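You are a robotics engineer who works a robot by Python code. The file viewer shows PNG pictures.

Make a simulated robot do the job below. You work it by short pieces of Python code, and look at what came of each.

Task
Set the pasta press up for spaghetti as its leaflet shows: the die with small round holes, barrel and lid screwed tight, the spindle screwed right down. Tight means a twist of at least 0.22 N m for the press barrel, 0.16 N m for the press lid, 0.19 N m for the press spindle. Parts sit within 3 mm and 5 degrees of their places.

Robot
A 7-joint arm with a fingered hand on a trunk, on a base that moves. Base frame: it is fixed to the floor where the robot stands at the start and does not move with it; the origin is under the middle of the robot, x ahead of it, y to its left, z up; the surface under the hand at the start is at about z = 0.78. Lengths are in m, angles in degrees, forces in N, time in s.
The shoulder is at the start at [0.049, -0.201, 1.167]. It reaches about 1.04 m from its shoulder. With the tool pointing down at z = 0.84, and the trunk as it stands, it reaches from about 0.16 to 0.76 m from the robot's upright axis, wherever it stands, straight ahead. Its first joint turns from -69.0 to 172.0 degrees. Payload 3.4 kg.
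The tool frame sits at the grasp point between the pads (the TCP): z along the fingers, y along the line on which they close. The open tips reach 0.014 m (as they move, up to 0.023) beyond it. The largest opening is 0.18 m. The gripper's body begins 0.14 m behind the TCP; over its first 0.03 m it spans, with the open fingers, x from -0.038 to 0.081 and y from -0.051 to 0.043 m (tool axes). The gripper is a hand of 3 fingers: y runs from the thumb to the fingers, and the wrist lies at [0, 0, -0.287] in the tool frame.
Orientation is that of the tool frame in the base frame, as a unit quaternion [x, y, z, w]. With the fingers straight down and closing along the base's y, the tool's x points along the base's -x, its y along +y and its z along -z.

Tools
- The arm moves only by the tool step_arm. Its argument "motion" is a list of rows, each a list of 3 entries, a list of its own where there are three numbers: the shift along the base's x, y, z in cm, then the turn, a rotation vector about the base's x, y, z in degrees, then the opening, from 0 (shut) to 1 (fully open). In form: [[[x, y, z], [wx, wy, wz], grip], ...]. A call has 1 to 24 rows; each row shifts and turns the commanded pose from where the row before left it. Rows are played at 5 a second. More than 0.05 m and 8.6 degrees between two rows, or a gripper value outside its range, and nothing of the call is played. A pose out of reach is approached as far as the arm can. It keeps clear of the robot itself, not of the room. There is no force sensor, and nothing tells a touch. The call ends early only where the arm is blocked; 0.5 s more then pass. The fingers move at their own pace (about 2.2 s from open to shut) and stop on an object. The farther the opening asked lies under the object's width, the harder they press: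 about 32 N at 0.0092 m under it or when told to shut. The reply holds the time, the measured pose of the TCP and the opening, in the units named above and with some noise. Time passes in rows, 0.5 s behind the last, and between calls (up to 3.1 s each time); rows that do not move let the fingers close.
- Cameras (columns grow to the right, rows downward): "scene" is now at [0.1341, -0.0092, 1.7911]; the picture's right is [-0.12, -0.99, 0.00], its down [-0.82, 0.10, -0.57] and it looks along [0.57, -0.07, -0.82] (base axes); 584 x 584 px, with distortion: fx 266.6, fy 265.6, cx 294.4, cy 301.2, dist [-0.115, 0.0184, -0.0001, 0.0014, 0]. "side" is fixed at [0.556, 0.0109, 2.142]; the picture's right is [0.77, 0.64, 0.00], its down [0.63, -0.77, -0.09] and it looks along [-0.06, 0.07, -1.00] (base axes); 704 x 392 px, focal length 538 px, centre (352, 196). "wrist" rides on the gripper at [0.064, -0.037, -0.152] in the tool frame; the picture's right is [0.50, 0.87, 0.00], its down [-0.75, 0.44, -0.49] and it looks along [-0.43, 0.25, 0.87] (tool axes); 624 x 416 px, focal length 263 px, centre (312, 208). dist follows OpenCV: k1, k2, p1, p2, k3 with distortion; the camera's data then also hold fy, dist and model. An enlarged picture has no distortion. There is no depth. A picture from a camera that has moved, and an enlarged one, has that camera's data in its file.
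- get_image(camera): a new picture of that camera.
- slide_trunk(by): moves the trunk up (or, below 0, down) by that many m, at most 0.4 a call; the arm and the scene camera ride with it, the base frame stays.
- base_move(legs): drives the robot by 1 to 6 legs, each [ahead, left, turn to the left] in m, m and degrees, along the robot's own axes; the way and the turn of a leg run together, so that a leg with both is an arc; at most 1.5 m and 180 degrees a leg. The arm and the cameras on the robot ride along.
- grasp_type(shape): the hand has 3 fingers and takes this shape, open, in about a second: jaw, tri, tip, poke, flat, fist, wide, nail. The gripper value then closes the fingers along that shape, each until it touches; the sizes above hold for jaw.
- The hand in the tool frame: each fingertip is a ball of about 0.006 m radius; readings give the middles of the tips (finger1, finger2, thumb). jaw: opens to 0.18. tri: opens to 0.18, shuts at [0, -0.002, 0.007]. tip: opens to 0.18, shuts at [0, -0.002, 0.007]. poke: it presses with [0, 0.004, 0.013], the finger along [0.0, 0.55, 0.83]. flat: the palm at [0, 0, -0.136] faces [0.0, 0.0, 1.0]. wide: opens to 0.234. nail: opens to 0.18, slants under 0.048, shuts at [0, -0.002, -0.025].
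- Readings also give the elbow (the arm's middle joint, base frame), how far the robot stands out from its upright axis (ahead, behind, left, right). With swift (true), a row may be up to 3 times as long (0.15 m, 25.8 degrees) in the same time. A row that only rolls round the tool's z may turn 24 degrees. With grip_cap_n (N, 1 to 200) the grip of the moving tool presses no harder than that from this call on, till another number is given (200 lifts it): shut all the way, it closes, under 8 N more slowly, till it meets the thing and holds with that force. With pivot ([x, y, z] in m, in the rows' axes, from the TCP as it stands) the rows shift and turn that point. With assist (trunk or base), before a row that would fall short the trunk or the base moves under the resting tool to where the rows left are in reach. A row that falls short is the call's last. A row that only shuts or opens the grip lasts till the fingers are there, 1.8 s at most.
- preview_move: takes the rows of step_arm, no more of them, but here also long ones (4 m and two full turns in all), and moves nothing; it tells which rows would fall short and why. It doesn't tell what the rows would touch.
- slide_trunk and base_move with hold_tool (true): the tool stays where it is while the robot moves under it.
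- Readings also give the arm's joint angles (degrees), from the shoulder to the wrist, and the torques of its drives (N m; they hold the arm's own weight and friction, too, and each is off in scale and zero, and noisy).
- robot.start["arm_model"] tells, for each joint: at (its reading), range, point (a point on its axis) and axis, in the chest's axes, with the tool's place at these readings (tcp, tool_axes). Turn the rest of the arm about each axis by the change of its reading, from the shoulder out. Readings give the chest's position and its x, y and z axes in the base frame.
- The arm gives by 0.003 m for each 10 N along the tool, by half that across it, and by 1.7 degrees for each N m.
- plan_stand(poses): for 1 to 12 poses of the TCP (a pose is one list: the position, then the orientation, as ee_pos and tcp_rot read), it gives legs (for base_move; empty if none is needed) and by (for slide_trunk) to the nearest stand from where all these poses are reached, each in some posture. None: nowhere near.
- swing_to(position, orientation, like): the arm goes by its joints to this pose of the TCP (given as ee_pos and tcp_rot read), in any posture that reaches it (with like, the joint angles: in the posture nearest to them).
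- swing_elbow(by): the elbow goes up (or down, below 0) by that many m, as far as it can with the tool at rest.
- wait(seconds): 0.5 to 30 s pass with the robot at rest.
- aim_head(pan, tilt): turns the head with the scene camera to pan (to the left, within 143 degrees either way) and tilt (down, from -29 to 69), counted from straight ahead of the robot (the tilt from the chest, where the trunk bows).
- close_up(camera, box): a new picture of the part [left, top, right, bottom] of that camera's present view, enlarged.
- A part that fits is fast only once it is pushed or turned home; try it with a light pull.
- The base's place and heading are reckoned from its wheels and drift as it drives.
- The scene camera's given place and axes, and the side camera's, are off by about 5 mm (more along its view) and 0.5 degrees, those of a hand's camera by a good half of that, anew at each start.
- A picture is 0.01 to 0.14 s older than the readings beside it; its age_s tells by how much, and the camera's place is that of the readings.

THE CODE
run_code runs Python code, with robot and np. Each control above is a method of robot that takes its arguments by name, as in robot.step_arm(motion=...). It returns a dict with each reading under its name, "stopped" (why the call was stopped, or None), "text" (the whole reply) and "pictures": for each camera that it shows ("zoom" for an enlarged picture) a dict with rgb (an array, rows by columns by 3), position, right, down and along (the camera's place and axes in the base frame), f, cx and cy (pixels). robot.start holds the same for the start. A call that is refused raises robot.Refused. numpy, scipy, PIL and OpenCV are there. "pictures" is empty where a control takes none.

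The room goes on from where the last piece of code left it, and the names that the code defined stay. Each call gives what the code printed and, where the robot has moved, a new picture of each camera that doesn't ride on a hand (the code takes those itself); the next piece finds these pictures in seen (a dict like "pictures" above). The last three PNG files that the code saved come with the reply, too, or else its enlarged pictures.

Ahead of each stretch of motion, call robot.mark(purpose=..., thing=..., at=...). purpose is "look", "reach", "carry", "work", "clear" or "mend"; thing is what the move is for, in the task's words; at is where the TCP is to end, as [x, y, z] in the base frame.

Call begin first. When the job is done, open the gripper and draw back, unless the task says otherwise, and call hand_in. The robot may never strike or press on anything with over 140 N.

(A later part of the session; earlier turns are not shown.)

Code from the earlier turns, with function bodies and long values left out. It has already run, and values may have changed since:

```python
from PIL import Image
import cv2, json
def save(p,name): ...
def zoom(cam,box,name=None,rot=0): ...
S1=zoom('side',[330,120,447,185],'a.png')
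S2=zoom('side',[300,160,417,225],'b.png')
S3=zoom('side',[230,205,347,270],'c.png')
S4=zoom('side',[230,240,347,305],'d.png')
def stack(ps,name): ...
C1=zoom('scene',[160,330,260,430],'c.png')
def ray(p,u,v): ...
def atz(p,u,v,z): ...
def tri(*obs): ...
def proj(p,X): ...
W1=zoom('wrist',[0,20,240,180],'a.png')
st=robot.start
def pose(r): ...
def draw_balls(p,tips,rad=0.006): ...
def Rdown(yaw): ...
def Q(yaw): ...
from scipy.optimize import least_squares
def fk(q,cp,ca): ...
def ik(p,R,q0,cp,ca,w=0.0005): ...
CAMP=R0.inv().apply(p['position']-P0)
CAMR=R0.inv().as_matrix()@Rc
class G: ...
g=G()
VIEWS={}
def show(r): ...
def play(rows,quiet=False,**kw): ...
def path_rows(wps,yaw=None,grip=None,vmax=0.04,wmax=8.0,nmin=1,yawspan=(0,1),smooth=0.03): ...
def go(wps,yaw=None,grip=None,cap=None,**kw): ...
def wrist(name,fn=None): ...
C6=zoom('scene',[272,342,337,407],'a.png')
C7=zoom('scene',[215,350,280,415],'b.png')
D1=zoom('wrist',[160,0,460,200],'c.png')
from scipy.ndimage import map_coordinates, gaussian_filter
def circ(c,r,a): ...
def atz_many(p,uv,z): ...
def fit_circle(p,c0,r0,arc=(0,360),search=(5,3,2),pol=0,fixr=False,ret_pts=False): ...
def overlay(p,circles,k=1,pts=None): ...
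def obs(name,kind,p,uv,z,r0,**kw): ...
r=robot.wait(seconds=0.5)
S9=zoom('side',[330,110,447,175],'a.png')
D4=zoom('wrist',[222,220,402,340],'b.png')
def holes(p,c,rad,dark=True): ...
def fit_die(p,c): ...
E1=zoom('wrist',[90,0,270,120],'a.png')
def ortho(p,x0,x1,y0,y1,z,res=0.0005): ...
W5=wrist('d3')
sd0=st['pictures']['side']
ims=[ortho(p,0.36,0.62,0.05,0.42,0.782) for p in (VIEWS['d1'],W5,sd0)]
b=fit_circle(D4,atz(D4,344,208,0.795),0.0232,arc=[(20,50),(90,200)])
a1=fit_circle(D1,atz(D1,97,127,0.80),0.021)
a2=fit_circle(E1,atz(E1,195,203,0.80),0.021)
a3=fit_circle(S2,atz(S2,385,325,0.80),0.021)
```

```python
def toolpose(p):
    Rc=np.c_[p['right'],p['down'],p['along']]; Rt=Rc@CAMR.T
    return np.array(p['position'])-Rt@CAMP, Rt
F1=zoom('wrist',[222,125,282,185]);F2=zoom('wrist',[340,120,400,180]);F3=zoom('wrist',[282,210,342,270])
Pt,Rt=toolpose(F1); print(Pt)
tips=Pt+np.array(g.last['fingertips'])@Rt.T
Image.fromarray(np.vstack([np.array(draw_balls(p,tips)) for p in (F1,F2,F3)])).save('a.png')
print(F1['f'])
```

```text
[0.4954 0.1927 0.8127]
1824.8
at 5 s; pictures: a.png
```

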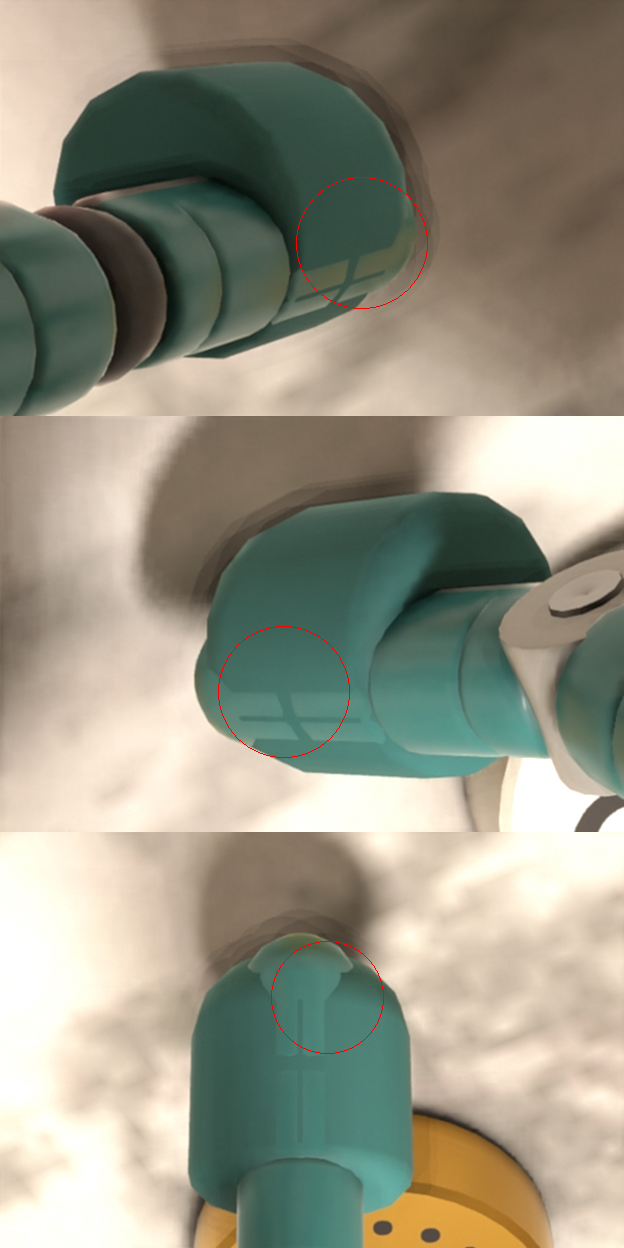

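```python
robot.mark(purpose='mend',thing='die with small round holes',at=[0.536,0.2803,0.7992])
r=go([[0.499,0.198,0.835],[0.536,0.2803,0.835],[0.536,0.2803,0.7992]],vmax=0.025,smooth=0.015)
p=wrist('d4'); print(toolpose(p)[0])
D5=zoom('wrist',[222,110,402,270],'a.png')
S9=zoom('side',[360,120,477,185],'b.png')
```

```text
t 6.9 pos [0.5355 0.2813 0.7997] err mm [-0.5  1.   0.5] rot err [ 0.    0.   -0.09] w 0.0636 stopped None
  q [90.1, -16.2, -96.2, 69.2, 86.5, -83.8, -34.1] tau [18.74, -2.2, 10.84, -0.13, -1.17, 0.26, -0.04]
  tips [[0.0332, 0.0192, 0.0075], [-0.0328, 0.0205, 0.0079], [-0.0009, -0.0385, 0.0073]]
[0.5345 0.2816 0.7994]
at 7 s; pictures: scene, side, a.png, b.png
```

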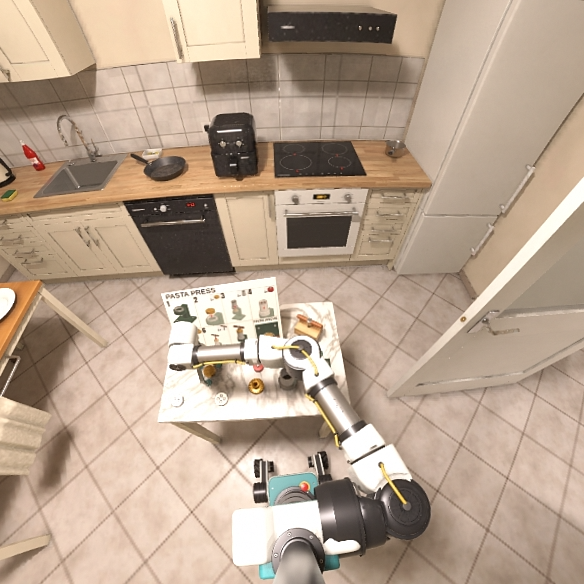

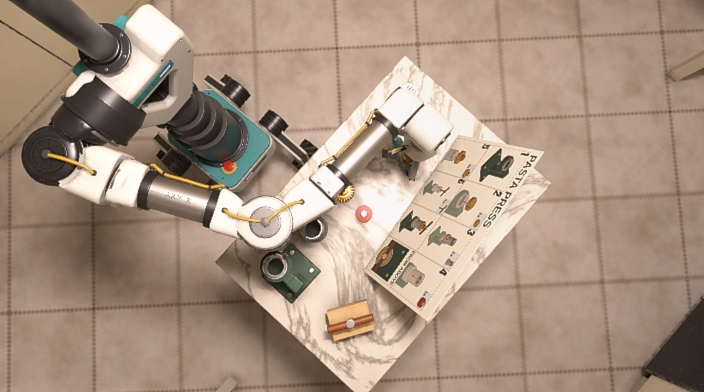

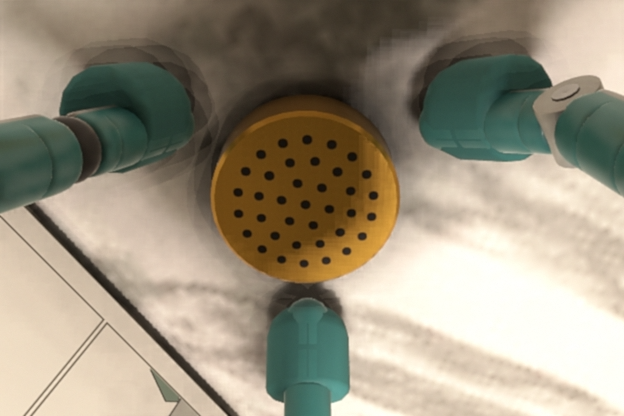

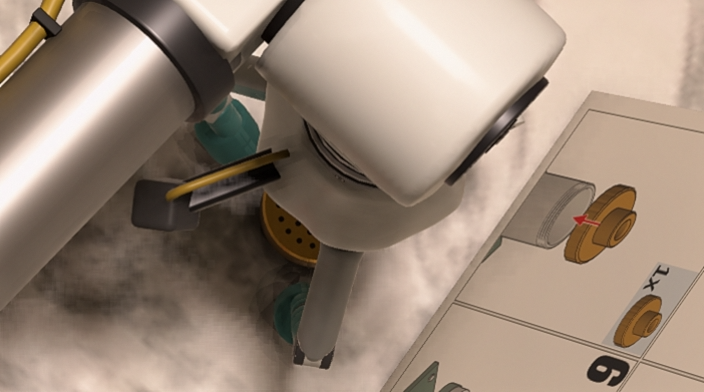

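```python
def die_in(p,uv,z):
    c,R,n,res=fit_die(p,atz(p,*uv,z)); o=np.array(p['position']); c3=o+(c-o)*0.01723/R
    Pt,Rt=toolpose(p); print('die',c3,'n',n,'res',round(res,3),'in tool',(Rt.T@(c3-Pt)*1000).round(1)); return c3
die_in(D5,(305.5,204.5),0.795)
robot.mark(purpose='reach',thing='die with small round holes',at=list(g.p))
r=play([[[0,0,0],[0,0,0],0.0]],grip_cap_n=15)
D6=zoom('wrist',[222,110,402,270],'a.png'); die_in(D6,(306,204),0.795)
```

```text
die [0.5363 0.2804 0.7952] n 37 res 0.082 in tool [-0.9 -1.9  4.2]
t 8.6 pos [0.5356 0.281  0.7984] err mm [-0.4  0.7 -0.8] rot err [ 0.    0.   -0.09] w 0.0434 stopped None
  q [90.1, -16.0, -96.2, 69.4, 86.5, -83.8, -34.1] tau [19.08, -3.21, 10.79, -0.56, -1.11, 0.41, -0.14]
  tips [[0.0227, 0.0128, 0.0076], [-0.0241, 0.014, 0.0071], [0.0006, -0.0257, 0.0055]]
die [0.5355 0.2808 0.7942] n 37 res 0.118 in tool [-0.9 -1.   3.6]
at 9 s; pictures: scene, side, a.png
```

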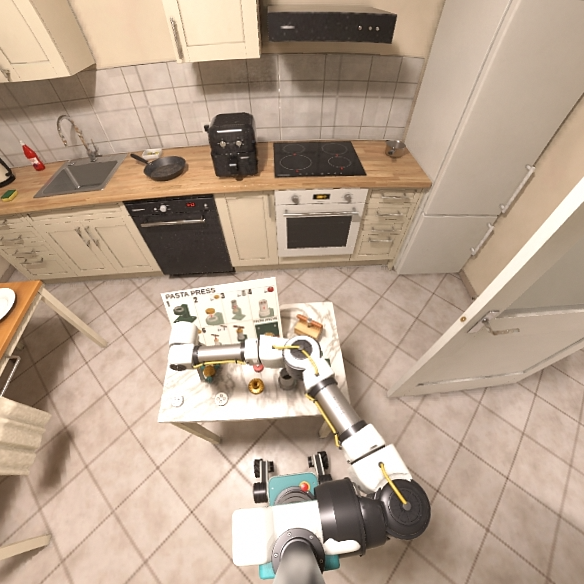

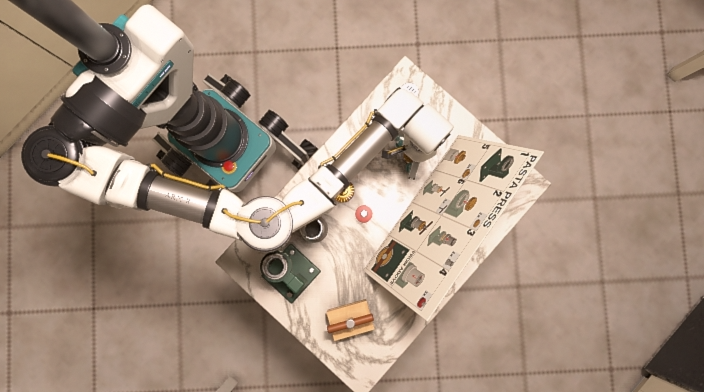

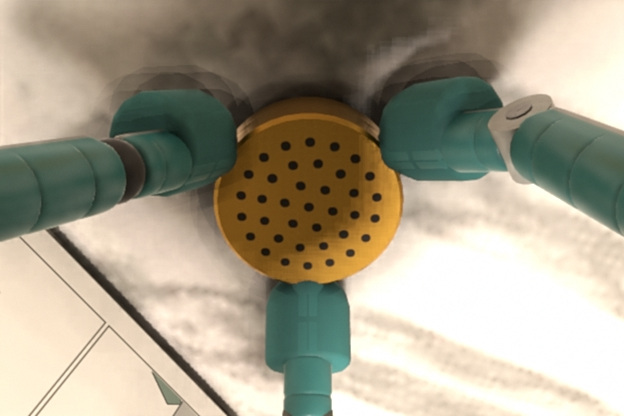

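```python
S10=zoom('side',[245,232,325,304]);
a=[fit_circle(S4,atz(S4,272,161,0.87),r0,search=(3,2,2)) for r0 in (0.0305,0.0275,0.0255,)]
b=[fit_circle(C6,atz(C6,432,243,0.87),r0,search=(3,2,2)) for r0 in (0.0305,0.0275,0.0255)]
print(a);print(b)
k=3
im1=overlay(S4,[x[:2] for x in a],k).crop((160*k,40*k,480*k,340*k));im2=overlay(C6,[x[:2] for x in b],k).crop((300*k,60*k,560*k,360*k))
im1.save('a.png');im2.save('b.png')
print(tri((S4,272,161),(C6,432,243)))
print('bolts',tri((S4,373,77),(C6,322,333)),tri((S4,490,184),(C6,307,190)),tri((S4,373,77),(W1,124,65)))
print('post',tri((S4,400,267),(C6,411,106)))
```

```text
[(array([ 0.4518, -0.146 ,  0.87  ]), np.float64(0.029889712493746654), np.float64(0.4765874287707811)), (array([ 0.4529, -0.1454,  0.87  ]), np.float64(0.02699797369782109), np.float64(1.1495163684008771)), (array([ 0.452 , -0.1458,  0.87  ]), np.float64(0.02526109039185908), np.float64(0.268027993827628))]
[(array([ 0.4611, -0.1452,  0.87  ]), np.float64(0.030354953546551013), np.float64(0.647943540049504)), (array([ 0.4611, -0.1451,  0.87  ]), np.float64(0.026752414646139075), np.float64(0.7046549848766107)), (array([ 0.4601, -0.1448,  0.87  ]), np.float64(0.025696336120367404), np.float64(0.8152613762121823))]
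(array([ 0.4538, -0.1431,  0.8887]), [0.0007716110560724708, 0.000771611056072393])
bolts (array([ 0.4555, -0.1026,  0.7871]), [0.000569396250866437, 0.0005693962508664636]) (array([ 0.5213, -0.1057,  0.7865]), [0.00047365244762212055, 0.00047365244762218907]) (array([ 0.4567, -0.1019,  0.8013]), [0.00021724831204788335, 0.00021724831204786947])
post (array([ 0.5172, -0.1451,  0.8786]), [0.0004371642912541047, 0.00043716429125404175])
at 9 s; pictures: a.png, b.png
```

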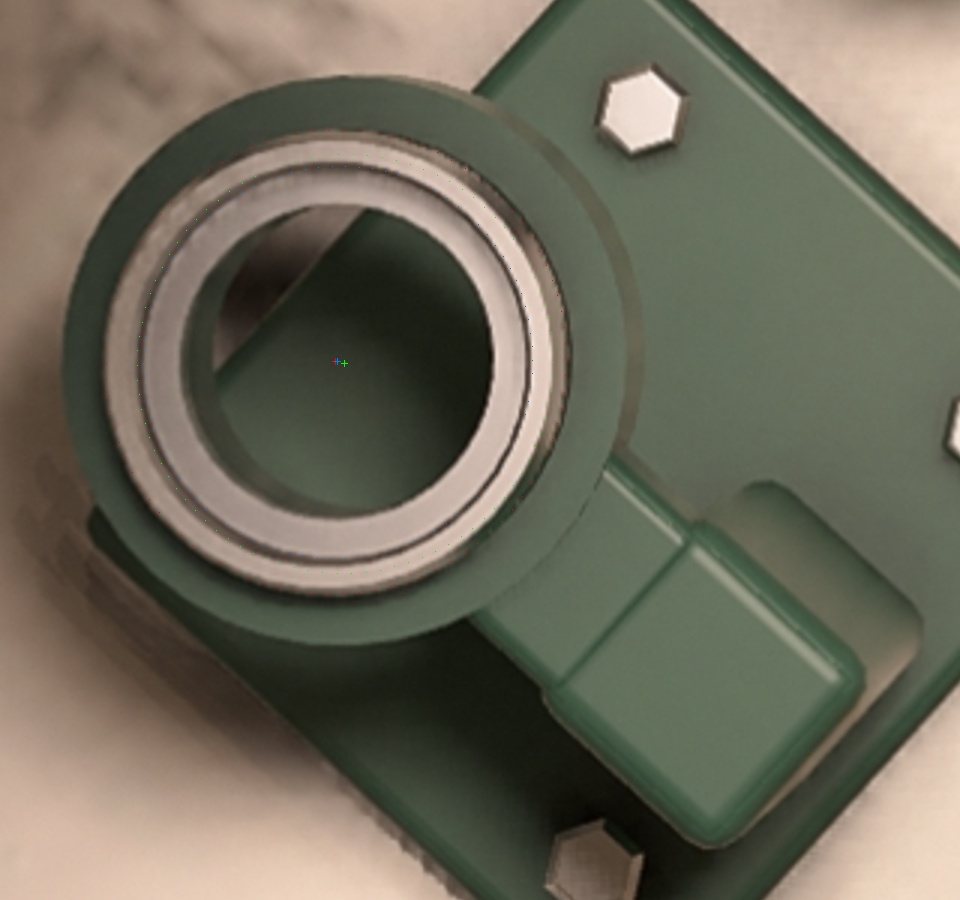

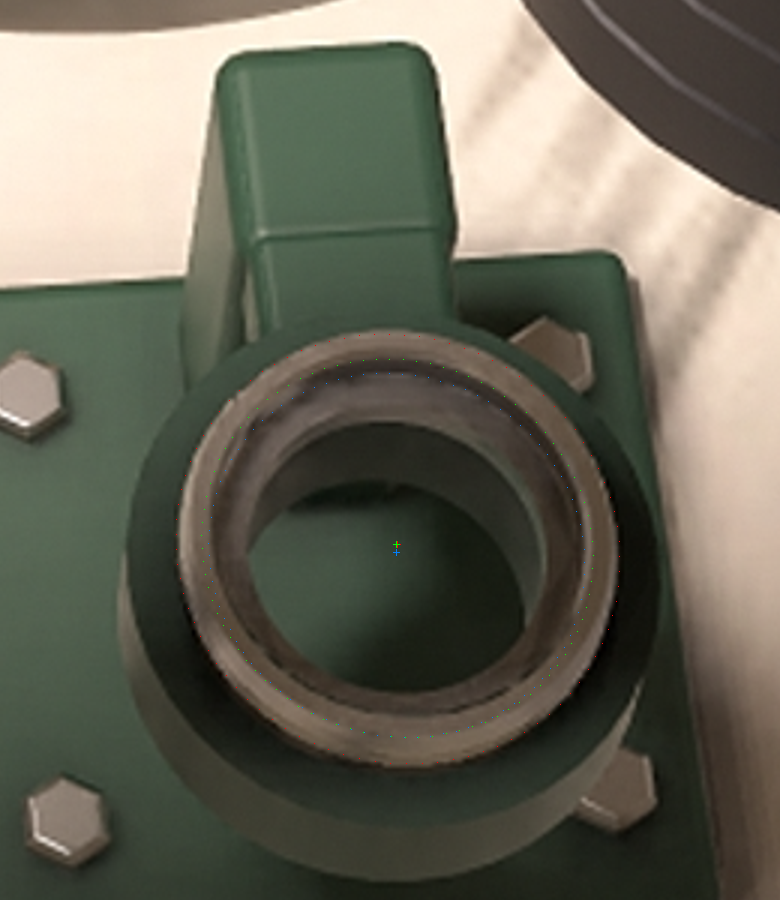

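```python
robot.mark(purpose='carry',thing='die with small round holes',at=[0.455,-0.145,0.912])
r=go([[0.533,0.275,0.87],[0.49,0.10,0.965],[0.455,-0.145,0.965]],yaw=150,yawspan=(0.05,1),smooth=0.06,wmax=8.4)
p=wrist('e1','a.png'); print(toolpose(p)[0])
E1=zoom('wrist',[207,60,417,270],'b.png')
C9=zoom('scene',[290,345,345,400],'c.png')
```

```text
t 12.5 pos [ 0.4549 -0.1456  0.9652] err mm [-0.1 -0.6  0.2] rot err [ 0.11 -0.03 -0.16] w 0.0433 stopped None
  q [97.5, 50.3, -76.2, 133.3, 101.4, -100.3, -155.7] tau [15.32, -1.96, 11.06, -2.6, -1.14, 0.18, -0.12]
  tips [[0.0234, 0.0141, 0.0064], [-0.0246, 0.0151, 0.0072], [0.0001, -0.0245, 0.006]]
[ 0.453  -0.1454  0.9664]
at 12 s; pictures: scene, side, a.png, b.png, c.png
```

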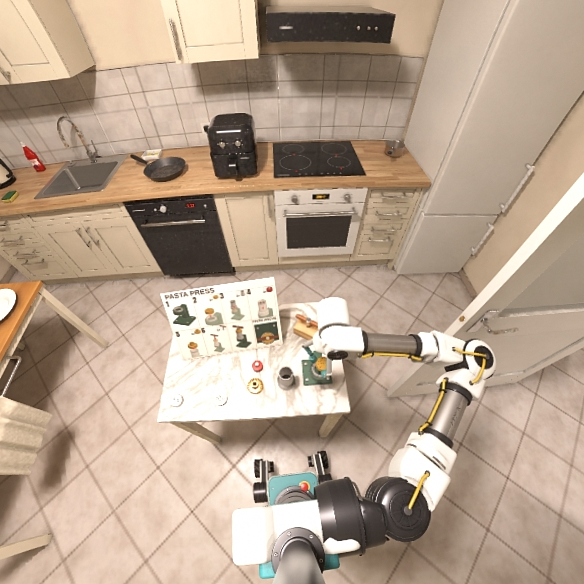

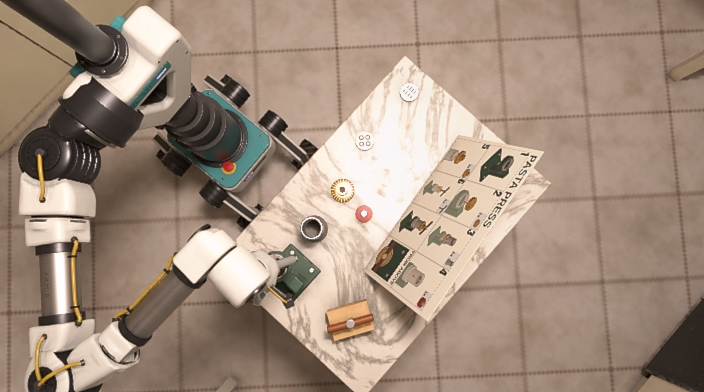

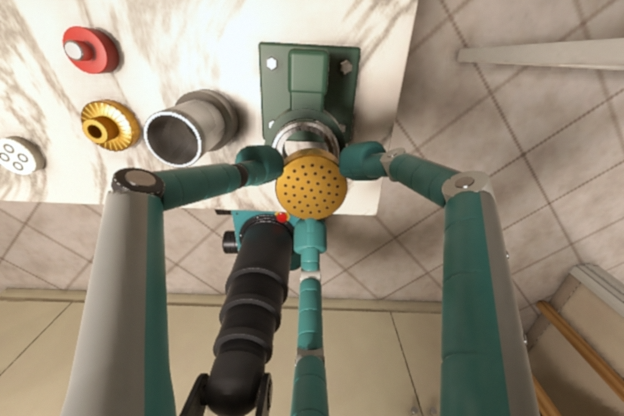

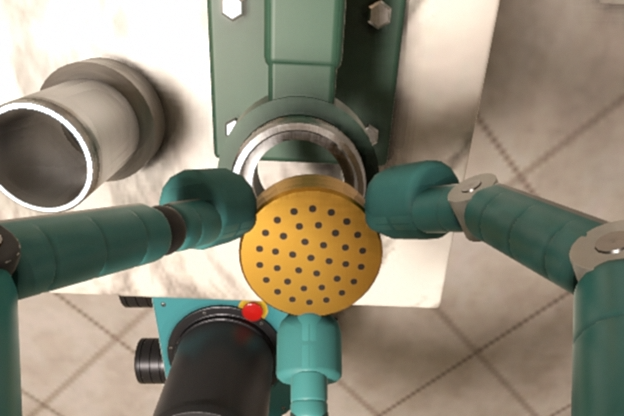

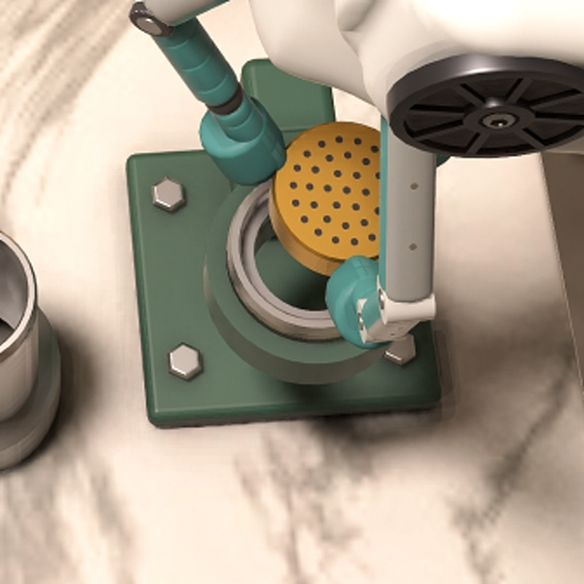

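```python
E2=zoom('wrist',[255,95,365,225],'a.png')
E3=zoom('wrist',[0,15,250,182],'b.png')
C10=zoom('scene',[212,350,302,410],'c.png')
E4=zoom('wrist',[245,30,375,117])
print({k:v for k,v in C10.items() if k!='rgb'})
```

```text
{'position': array([ 0.1336, -0.0171,  1.7919]), 'right': array([-0.1214, -0.9926, -0.0041]), 'down': array([-0.8152,  0.1021, -0.5701]), 'along': array([ 0.5663, -0.0658, -0.8216]), 'f': 1676.7, 'cx': 535.8, 'cy': -217.7, 'age_s': 0.023}
at 12 s; pictures: a.png, b.png, c.png
```

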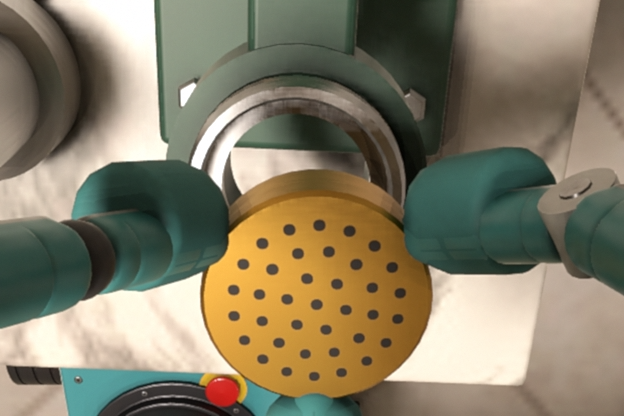

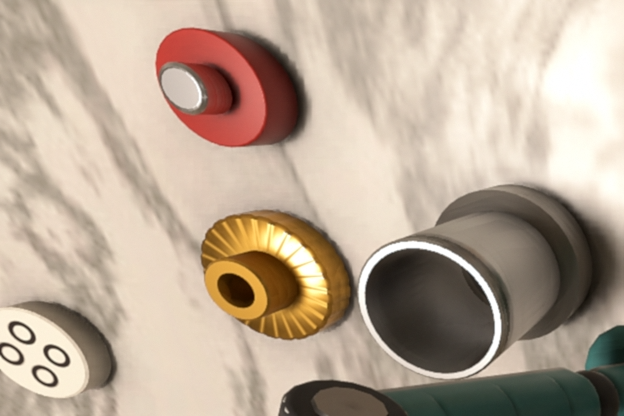

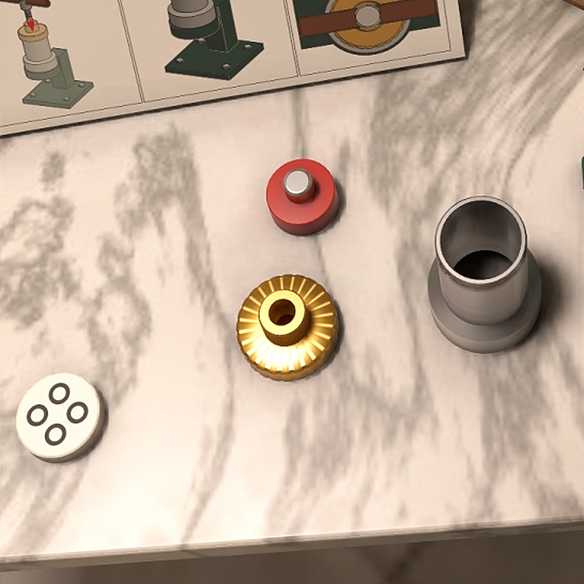

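```python
OB=[]
def addp(name,kind,p,uv,sig=0.3,rad=None,rsig=0.003):
    # sig in mm at the thing; rad = angular size (radius / distance)
    OB.append(dict(name=name,kind=kind,p=p,uv=np.array(uv,float),sig=sig,rad=rad,rsig=rsig))
CHK={}
def addc(name,kind,p,uv,z,r0,sig=0.25,use_r=False,**kw):
    c,r,res=fit_circle(p,atz(p,*uv,z),r0,**kw); print(name,kind,c,round(r*2000,2),round(res,2))
    addp(name,kind,p,proj(p,c)[0],sig,r/np.linalg.norm(c-p['position']) if use_r else None); CHK.setdefault(id(p),(p,[]))[1].append((c,r))
def addd(name,kind,p,uv,z,sig=0.15):
    c,R,n,res=fit_die(p,atz(p,*uv,z)); print(name,kind,c,R,n,res); addp(name,kind,p,proj(p,c)[0],sig,R/np.linalg.norm(c-p['position']) if kind!='scene' and n>=30 else None)
addd('dieA','side',S2,(478.5,71.5),.795);addd('dieA','scene',C7,(155.3,243),.795);addd('dieA','wrist',D1,(310,308),.795);addp('dieA','wrist',W1,(588,367),0.5);addp('dieA','scene',C1,(425,263),0.5)
addd('dieB','wrist',D5,(305.5,204.5),.795);addp('dieB','wrist',D4,(344,214),0.3);addp('dieB','side',S2,proj(S2,[0.5325,0.2822,0.795])[0],0.3)
for k,p,uv in [('wrist',D1,(80,131)),('scene',C7,(385,122)),('side',S2,(385,321)),('wrist',E3,(180,87)),('scene',C10,(297,182))]: addc('plk',k,p,uv,0.82,0.007,search=(3,2,2))
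for k,p,uv in [('wrist',D1,(97,129)),('scene',C7,(390,135)),('side',S2,(385,325)),('wrist',E3,(209,89)),('scene',C10,(300,192))]: addc('pld',k,p,uv,0.80,0.0212,search=(4,3,2))
for k,p,uv in [('wrist',D1,(277,36)),('scene',C7,(365,297)),('side',S2,(255,178)),('wrist',E3,(235,290)),('scene',C10,(282,312))]: addc('lidb',k,p,uv,0.815,0.0075,search=(3,2,2))
for k,p,uv in [('scene',C7,(62.5,435)),('side',S1,(208.5,125)),('wrist',E3,(33,354)),('scene',C10,(57.5,413.5))]: addp('die4',k,p,uv,0.4)
for k,p,uv in [('side',S3,(491,139)),('scene',C6,(135,275)),('scene',C10,(481,239)),('wrist',E3,(433,309)),('wrist',W1,(156,160))]: addc('bar',k,p,uv,0.88,0.023,search=(4,3,2),pol=1)
for k,p,uv in [('side',S4,(373,76.5)),('scene',C6,(322,333)),('scene',C9,(184,360.5)),('wrist',W1,(123,65))]: addp('boltA',k,p,uv,0.6)
for k,p,uv in [('side',S4,(490,184)),('scene',C6,(307.5,190)),('scene',C9,(168,193)),('wrist',VIEWS['e1'],(270.5,63.5))]: addp('boltB',k,p,uv,0.6)
ims=[np.array(overlay(p,cs)) for p,cs in CHK.values()]
def sheet(ims,cols,fn):
    h=max(i.shape[0] for i in ims);w=max(i.shape[1] for i in ims);rows=(len(ims)+cols-1)//cols
    S=np.zeros((h*rows,w*cols,3),np.uint8)
    for k,i in enumerate(ims): S[(k//cols)*h:(k//cols)*h+i.shape[0],(k%cols)*w:(k%cols)*w+i.shape[1]]=i
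    Image.fromarray(S).save(fn)
sheet(ims[:4],2,'a.png');sheet(ims[4:],2,'b.png')
Image.fromarray(E2['rgb']).crop((150,20,470,260)).resize((1280,960),Image.BICUBIC).save('c.png')
```

```text
dieA side [0.4956 0.1931 0.795 ] 0.017249694324779036 37 0.030386693665462178
dieA scene [0.4994 0.2052 0.795 ] 0.002140920024950228 37 0.1033084533622261
dieA wrist [0.4993 0.1909 0.795 ] 0.017209185014935225 37 0.10753815178186216
dieB wrist [0.5363 0.2805 0.795 ] 0.017255794127658312 37 0.08226375184256646
plk wrist [0.5356 0.084  0.82  ] 16.28 0.45
plk scene [0.5292 0.0847 0.82  ] 13.82 0.16
plk side [0.5325 0.086  0.82  ] 14.06 0.22
plk wrist [0.5354 0.0889 0.82  ] 14.32 0.19
plk scene [0.5291 0.0846 0.82  ] 14.03 0.23
pld wrist [0.5364 0.0834 0.8   ] 42.45 0.21
pld scene [0.5314 0.0851 0.8   ] 41.72 0.26
pld side [0.5323 0.0864 0.8   ] 42.22 0.3
pld wrist [0.5358 0.0923 0.8   ] 42.42 0.16
pld scene [0.5314 0.085  0.8   ] 41.78 0.21
lidb wrist [0.4569 0.0957 0.815 ] 15.93 0.17
lidb scene [0.4531 0.0972 0.815 ] 15.82 0.3
lidb side [0.4535 0.0975 0.815 ] 15.75 0.21
lidb wrist [0.4562 0.1036 0.815 ] 15.67 0.13
lidb scene [0.453 0.097 0.815] 15.64 0.12
bar side [ 0.4607 -0.0223  0.88  ] 45.78 0.2
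bar scene [ 0.4587 -0.022   0.88  ] 45.42 0.18
bar scene [ 0.4587 -0.0219  0.88  ] 45.45 0.13
bar wrist [ 0.4628 -0.0177  0.88  ] 45.85 0.19
bar wrist [ 0.4644 -0.0258  0.88  ] 45.99 0.15
at 12 s; pictures: a.png, b.png, c.png
```

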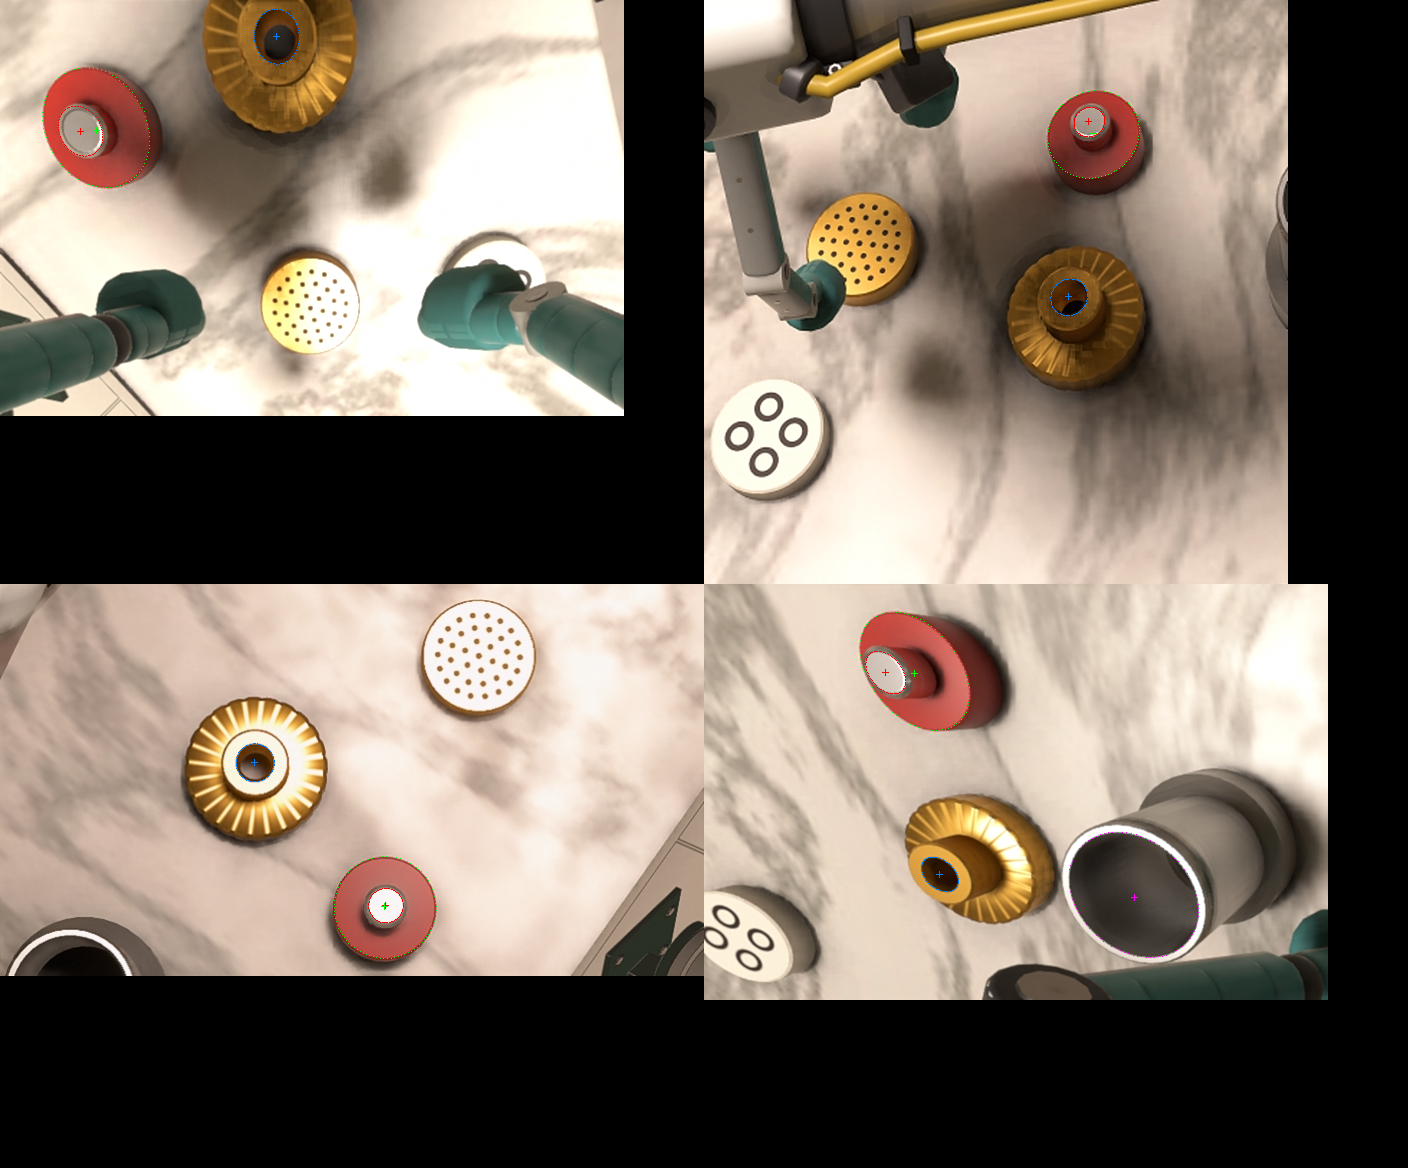

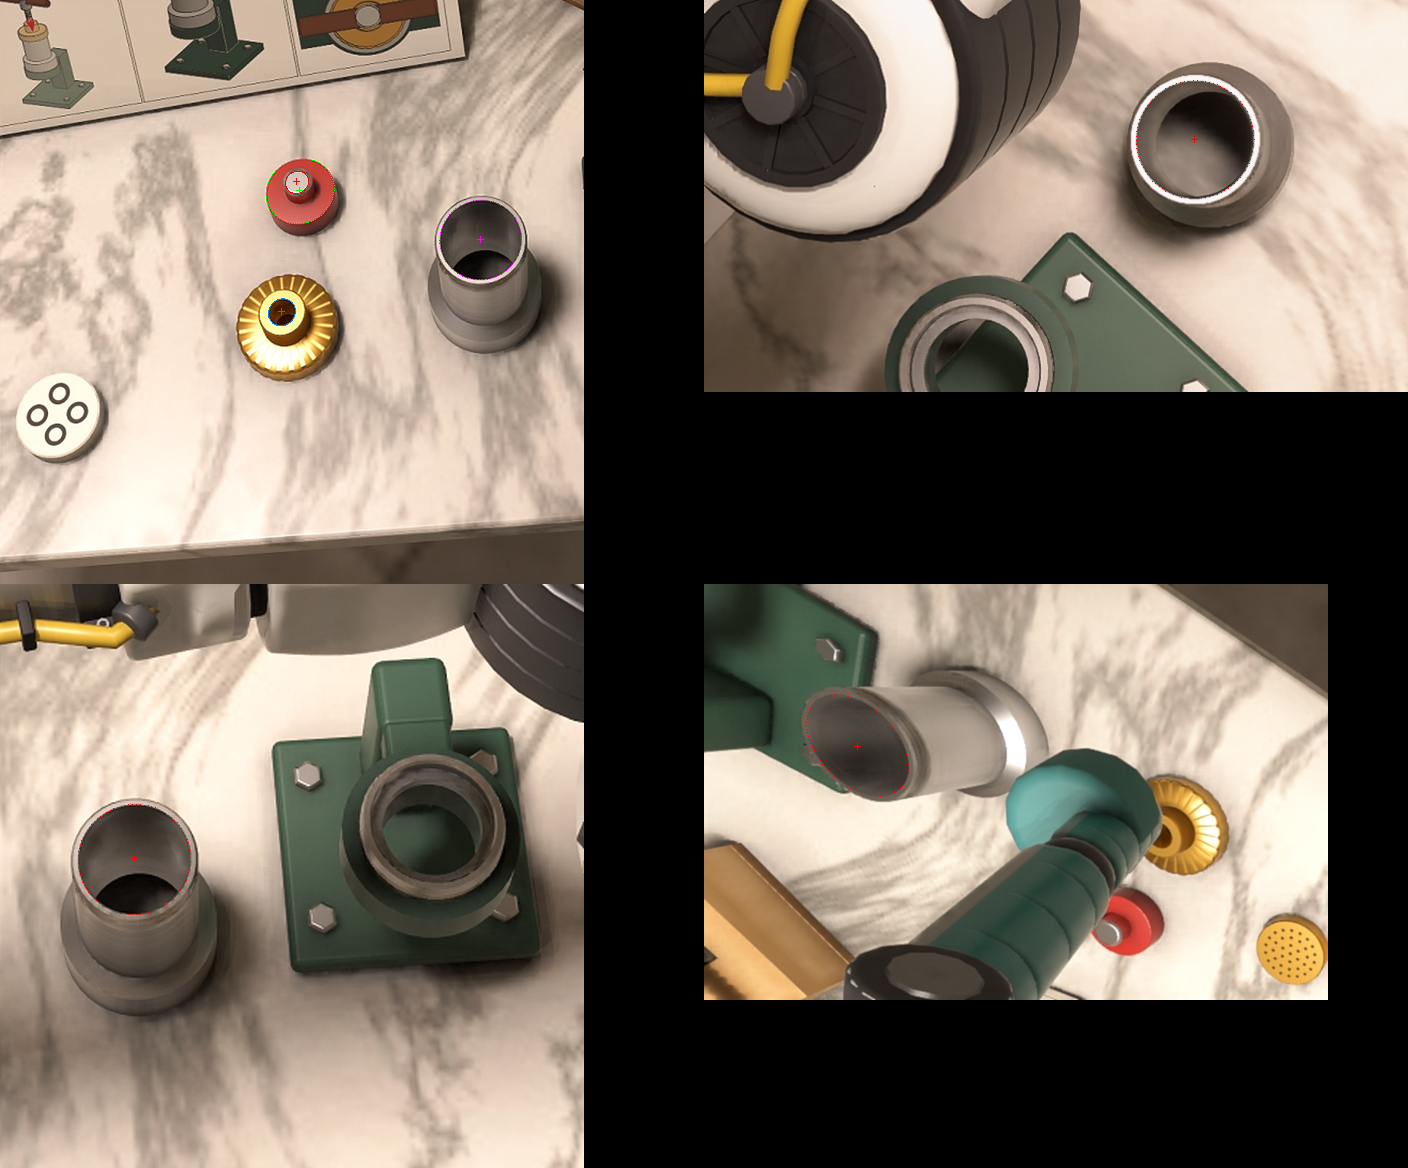

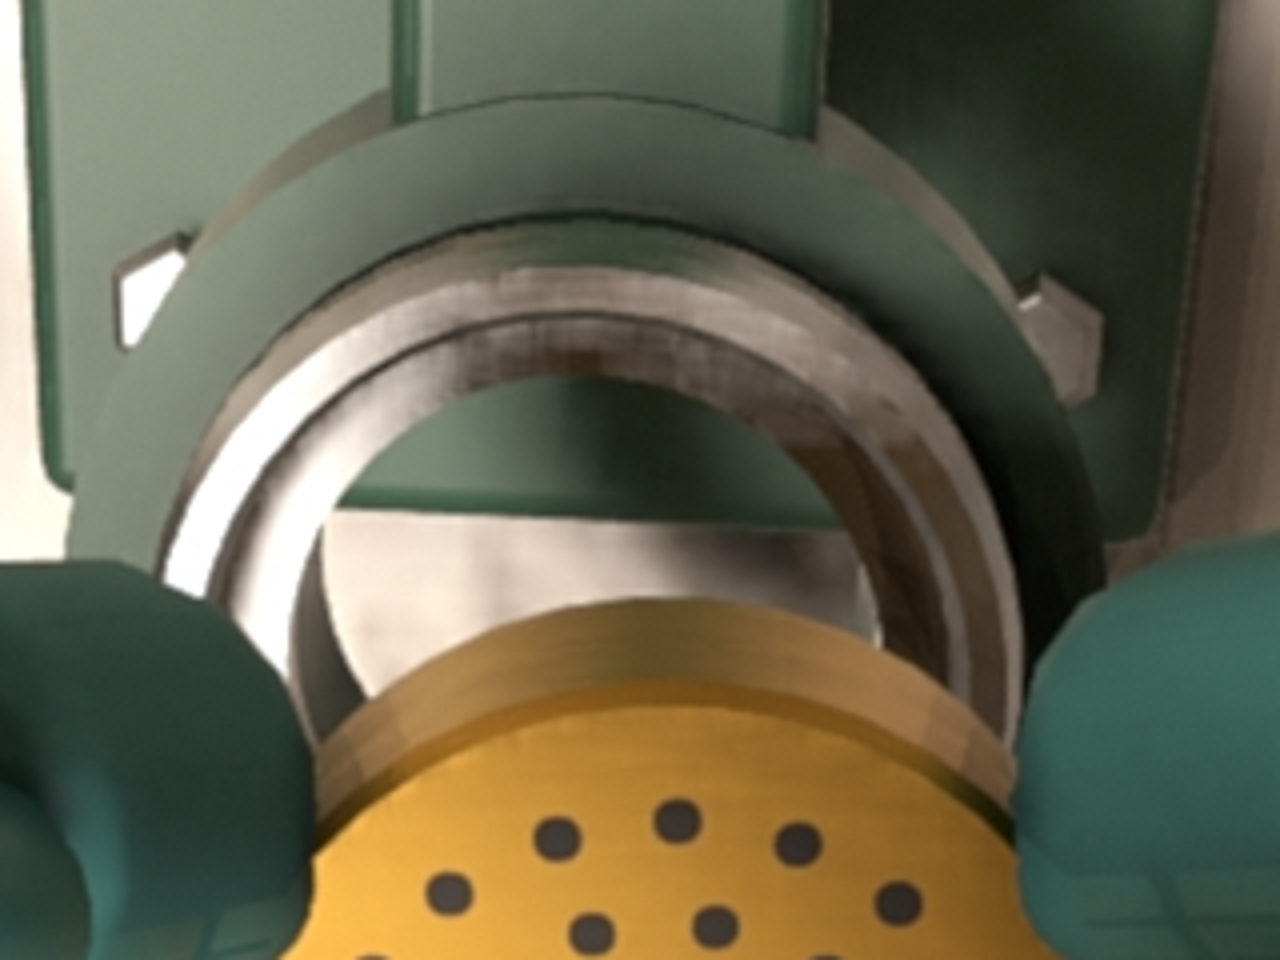

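```python
OB=[o for o in OB if not(o['name']=='dieA' and o['p'] is C7)]
addp('dieA','scene',C7,proj(C7,[0.4951,0.1915,0.795])[0],0.25)
CHK={}
addc('ledge','side',S4,(272.5,160.5),0.89,0.020,use_r=True,search=(3,2,2))
addc('ledge','scene',C6,(432,246),0.89,0.020,search=(3,2,2))
addc('ledge','wrist',E2,(297,189),0.89,0.020,use_r=True,arc=(-85,85),search=(5,3,2))
addc('rimin','side',S4,(271.5,161),0.893,0.025,use_r=True,search=(2,2,1.5),pol=1)
addc('rimin','wrist',E2,(297,192),0.893,0.025,use_r=True,arc=(-70,80),search=(4,2,2),pol=1)
addc('rimin','scene',C9,(302,257),0.893,0.025,arc=(60,200),search=(4,2,2),pol=1)
addc('green','side',S4,(274.5,160),0.885,0.037,use_r=True,arc=(30,330),search=(3,2,2))
addc('green','wrist',E2,(297,180),0.885,0.037,use_r=True,arc=(-80,80),search=(6,3,2))
addd('held','wrist',E2,(307,306),0.96)
addp('held','scene',C9,(341,190),0.3)
ims=[]
for p,cs in CHK.values():
    u,v=proj(p,cs[0][0])[0]; ims.append(np.array(overlay(p,cs,2).crop((int(2*u-300),int(2*v-300),int(2*u+300),int(2*v+300)))))
sheet(ims,2,'a.png')
```

```text
ledge side [ 0.4535 -0.1434  0.89  ] 40.08 0.19
ledge scene [ 0.4526 -0.1415  0.89  ] 38.02 0.57
ledge wrist [ 0.4534 -0.1386  0.89  ] 41.64 0.22
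rimin side [ 0.4533 -0.1439  0.893 ] 51.36 0.16
rimin wrist [ 0.4532 -0.138   0.893 ] 51.84 0.41
rimin scene [ 0.4502 -0.1364  0.893 ] 49.33 0.6
green side [ 0.4537 -0.1433  0.885 ] 72.47 0.23
green wrist [ 0.4539 -0.1384  0.885 ] 74.28 0.27
held wrist [ 0.5073 -0.24    0.96  ] -0.012855321923314102 37 0.8380699798310326
at 12 s; pictures: a.png
```

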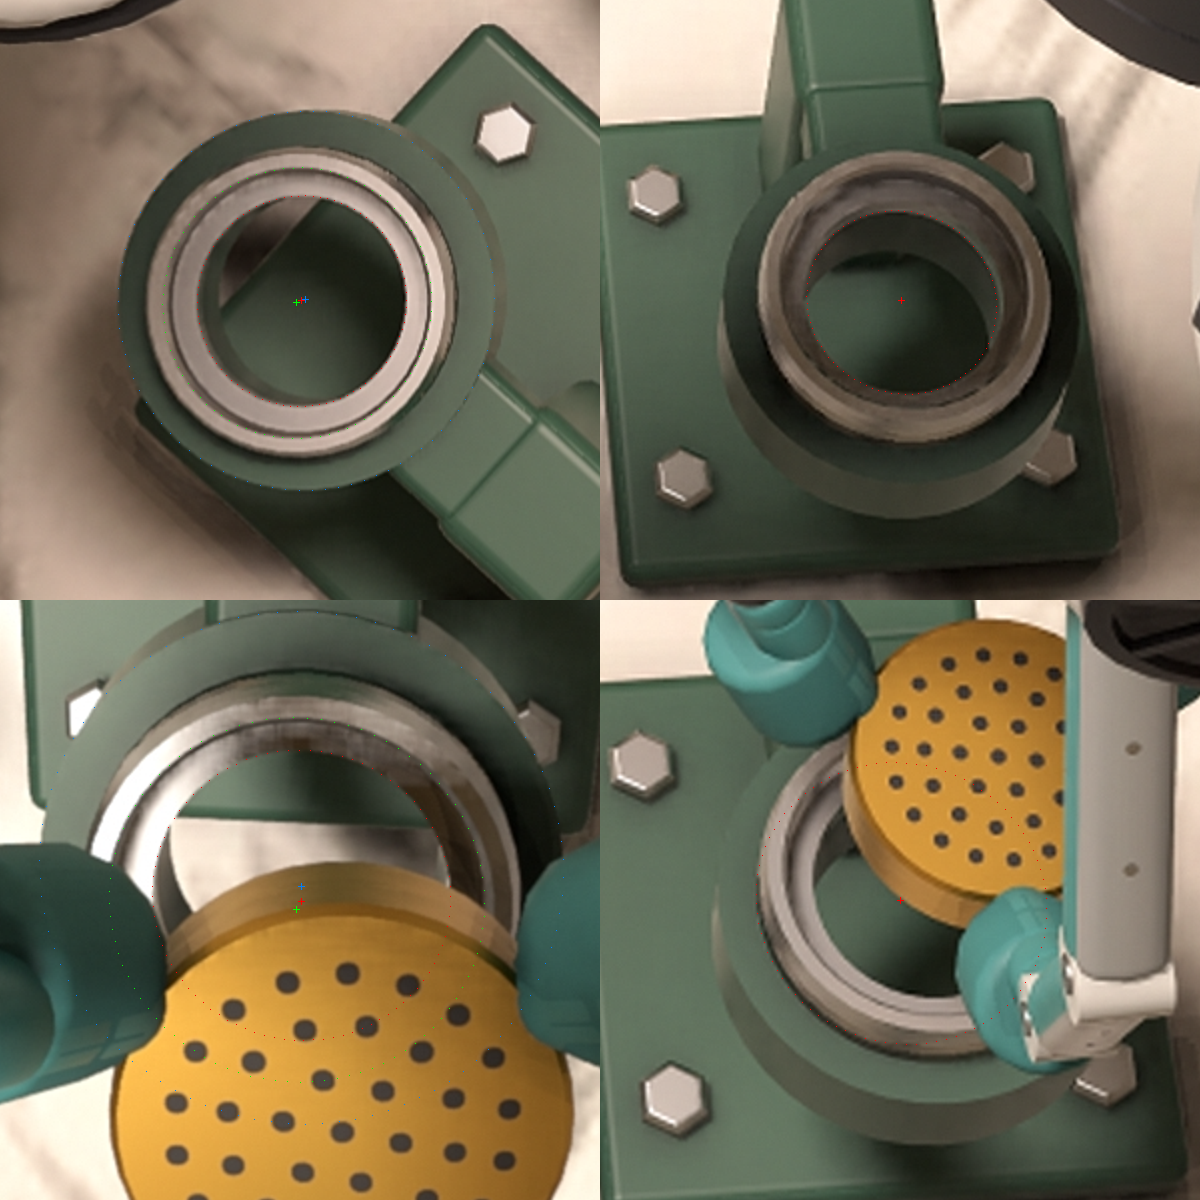

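```python
OB=[o for o in OB if not((o['name'] in('ledge','rimin') and o['kind']=='scene') or (o['name']=='held' and o['kind']=='wrist'))]
def die_pnp(p,uv,z,R=0.01723):
    c=atz(p,*uv,z); W=holes(p,c,0.0205); UV=proj(p,W); c=W.mean(0) if len(W)==37 else c
    k=np.round(np.linalg.norm(W-c,axis=1)/(np.sort(np.linalg.norm(W-c,axis=1))[-5]/3))
    o=np.array(p['position']);Dd=W-o
    def f(x):
        n=np.array([x[3],x[4],1.]);t=((x[:3]-o)@n)/(Dd@n);X=o+Dd*t[:,None]
        return (np.linalg.norm(X-x[:3],axis=1)-k*R/3)[k>0]*1000
    s=least_squares(f,np.r_[c,0,0],loss='cauchy',f_scale=0.1,x_scale=[1e-3]*3+[1e-2]*2)
    return s.x[:3],np.degrees(s.x[3:]),len(W),np.median(np.abs(s.fun))
print(die_pnp(D5,(305.5,204.5),.795));print(die_pnp(D6,(309,207),.795))
h=die_pnp(E2,(317,305),.96);print(h)
Pt,Rt=toolpose(E2);print('in tool',Rt.T@(h[0]-Pt)*1000)
addp('held','wrist',E2,proj(E2,h[0])[0],0.15,0.01723/np.linalg.norm(h[0]-E2['position']))
for o in OB:
    if o['name']=='held' and o['kind']=='wrist': o['name']='held'
CHK={}
addc('ledge','scene',C6,(432,250),0.89,0.020,search=(2,2,2),fixr=True)
addc('green','scene',C6,(432,252),0.885,0.0362,arc=[(30,330)],search=(4,2,2))
addc('green','scene',C9,(308,265),0.885,0.0362,arc=[(70,200)],search=(4,2,2),fixr=True)
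addc('ledge','scene',C9,(308,260),0.89,0.020,arc=[(70,200)],search=(4,2,2),fixr=True)
ims=[]
for p,cs in CHK.values():
    u,v=proj(p,cs[0][0])[0]; ims.append(np.array(overlay(p,cs,3).crop((int(3*u-350),int(3*v-350),int(3*u+350),int(3*v+350)))))
sheet(ims,2,'a.png')
```

```text
(array([0.5362, 0.2804, 0.7954]), array([-0.1065,  0.4106]), 37, np.float64(0.20993668226937987))
(array([0.5354, 0.2807, 0.7946]), array([-0.3031,  0.942 ]), 37, np.float64(0.22522218147110873))
(array([ 0.4522, -0.1446,  0.9626]), array([-1.0081, -1.1889]), 37, np.float64(0.22448474402181254))
in tool [-1.0737 -0.3284  3.7861]
ledge scene [ 0.4513 -0.1412  0.89  ] 40.0 0.55
green scene [ 0.4534 -0.1419  0.885 ] 71.76 0.14
green scene [ 0.4468 -0.1399  0.885 ] 72.4 0.39
ledge scene [ 0.4517 -0.1389  0.89  ] 40.0 0.67
at 12 s; pictures: a.png
```

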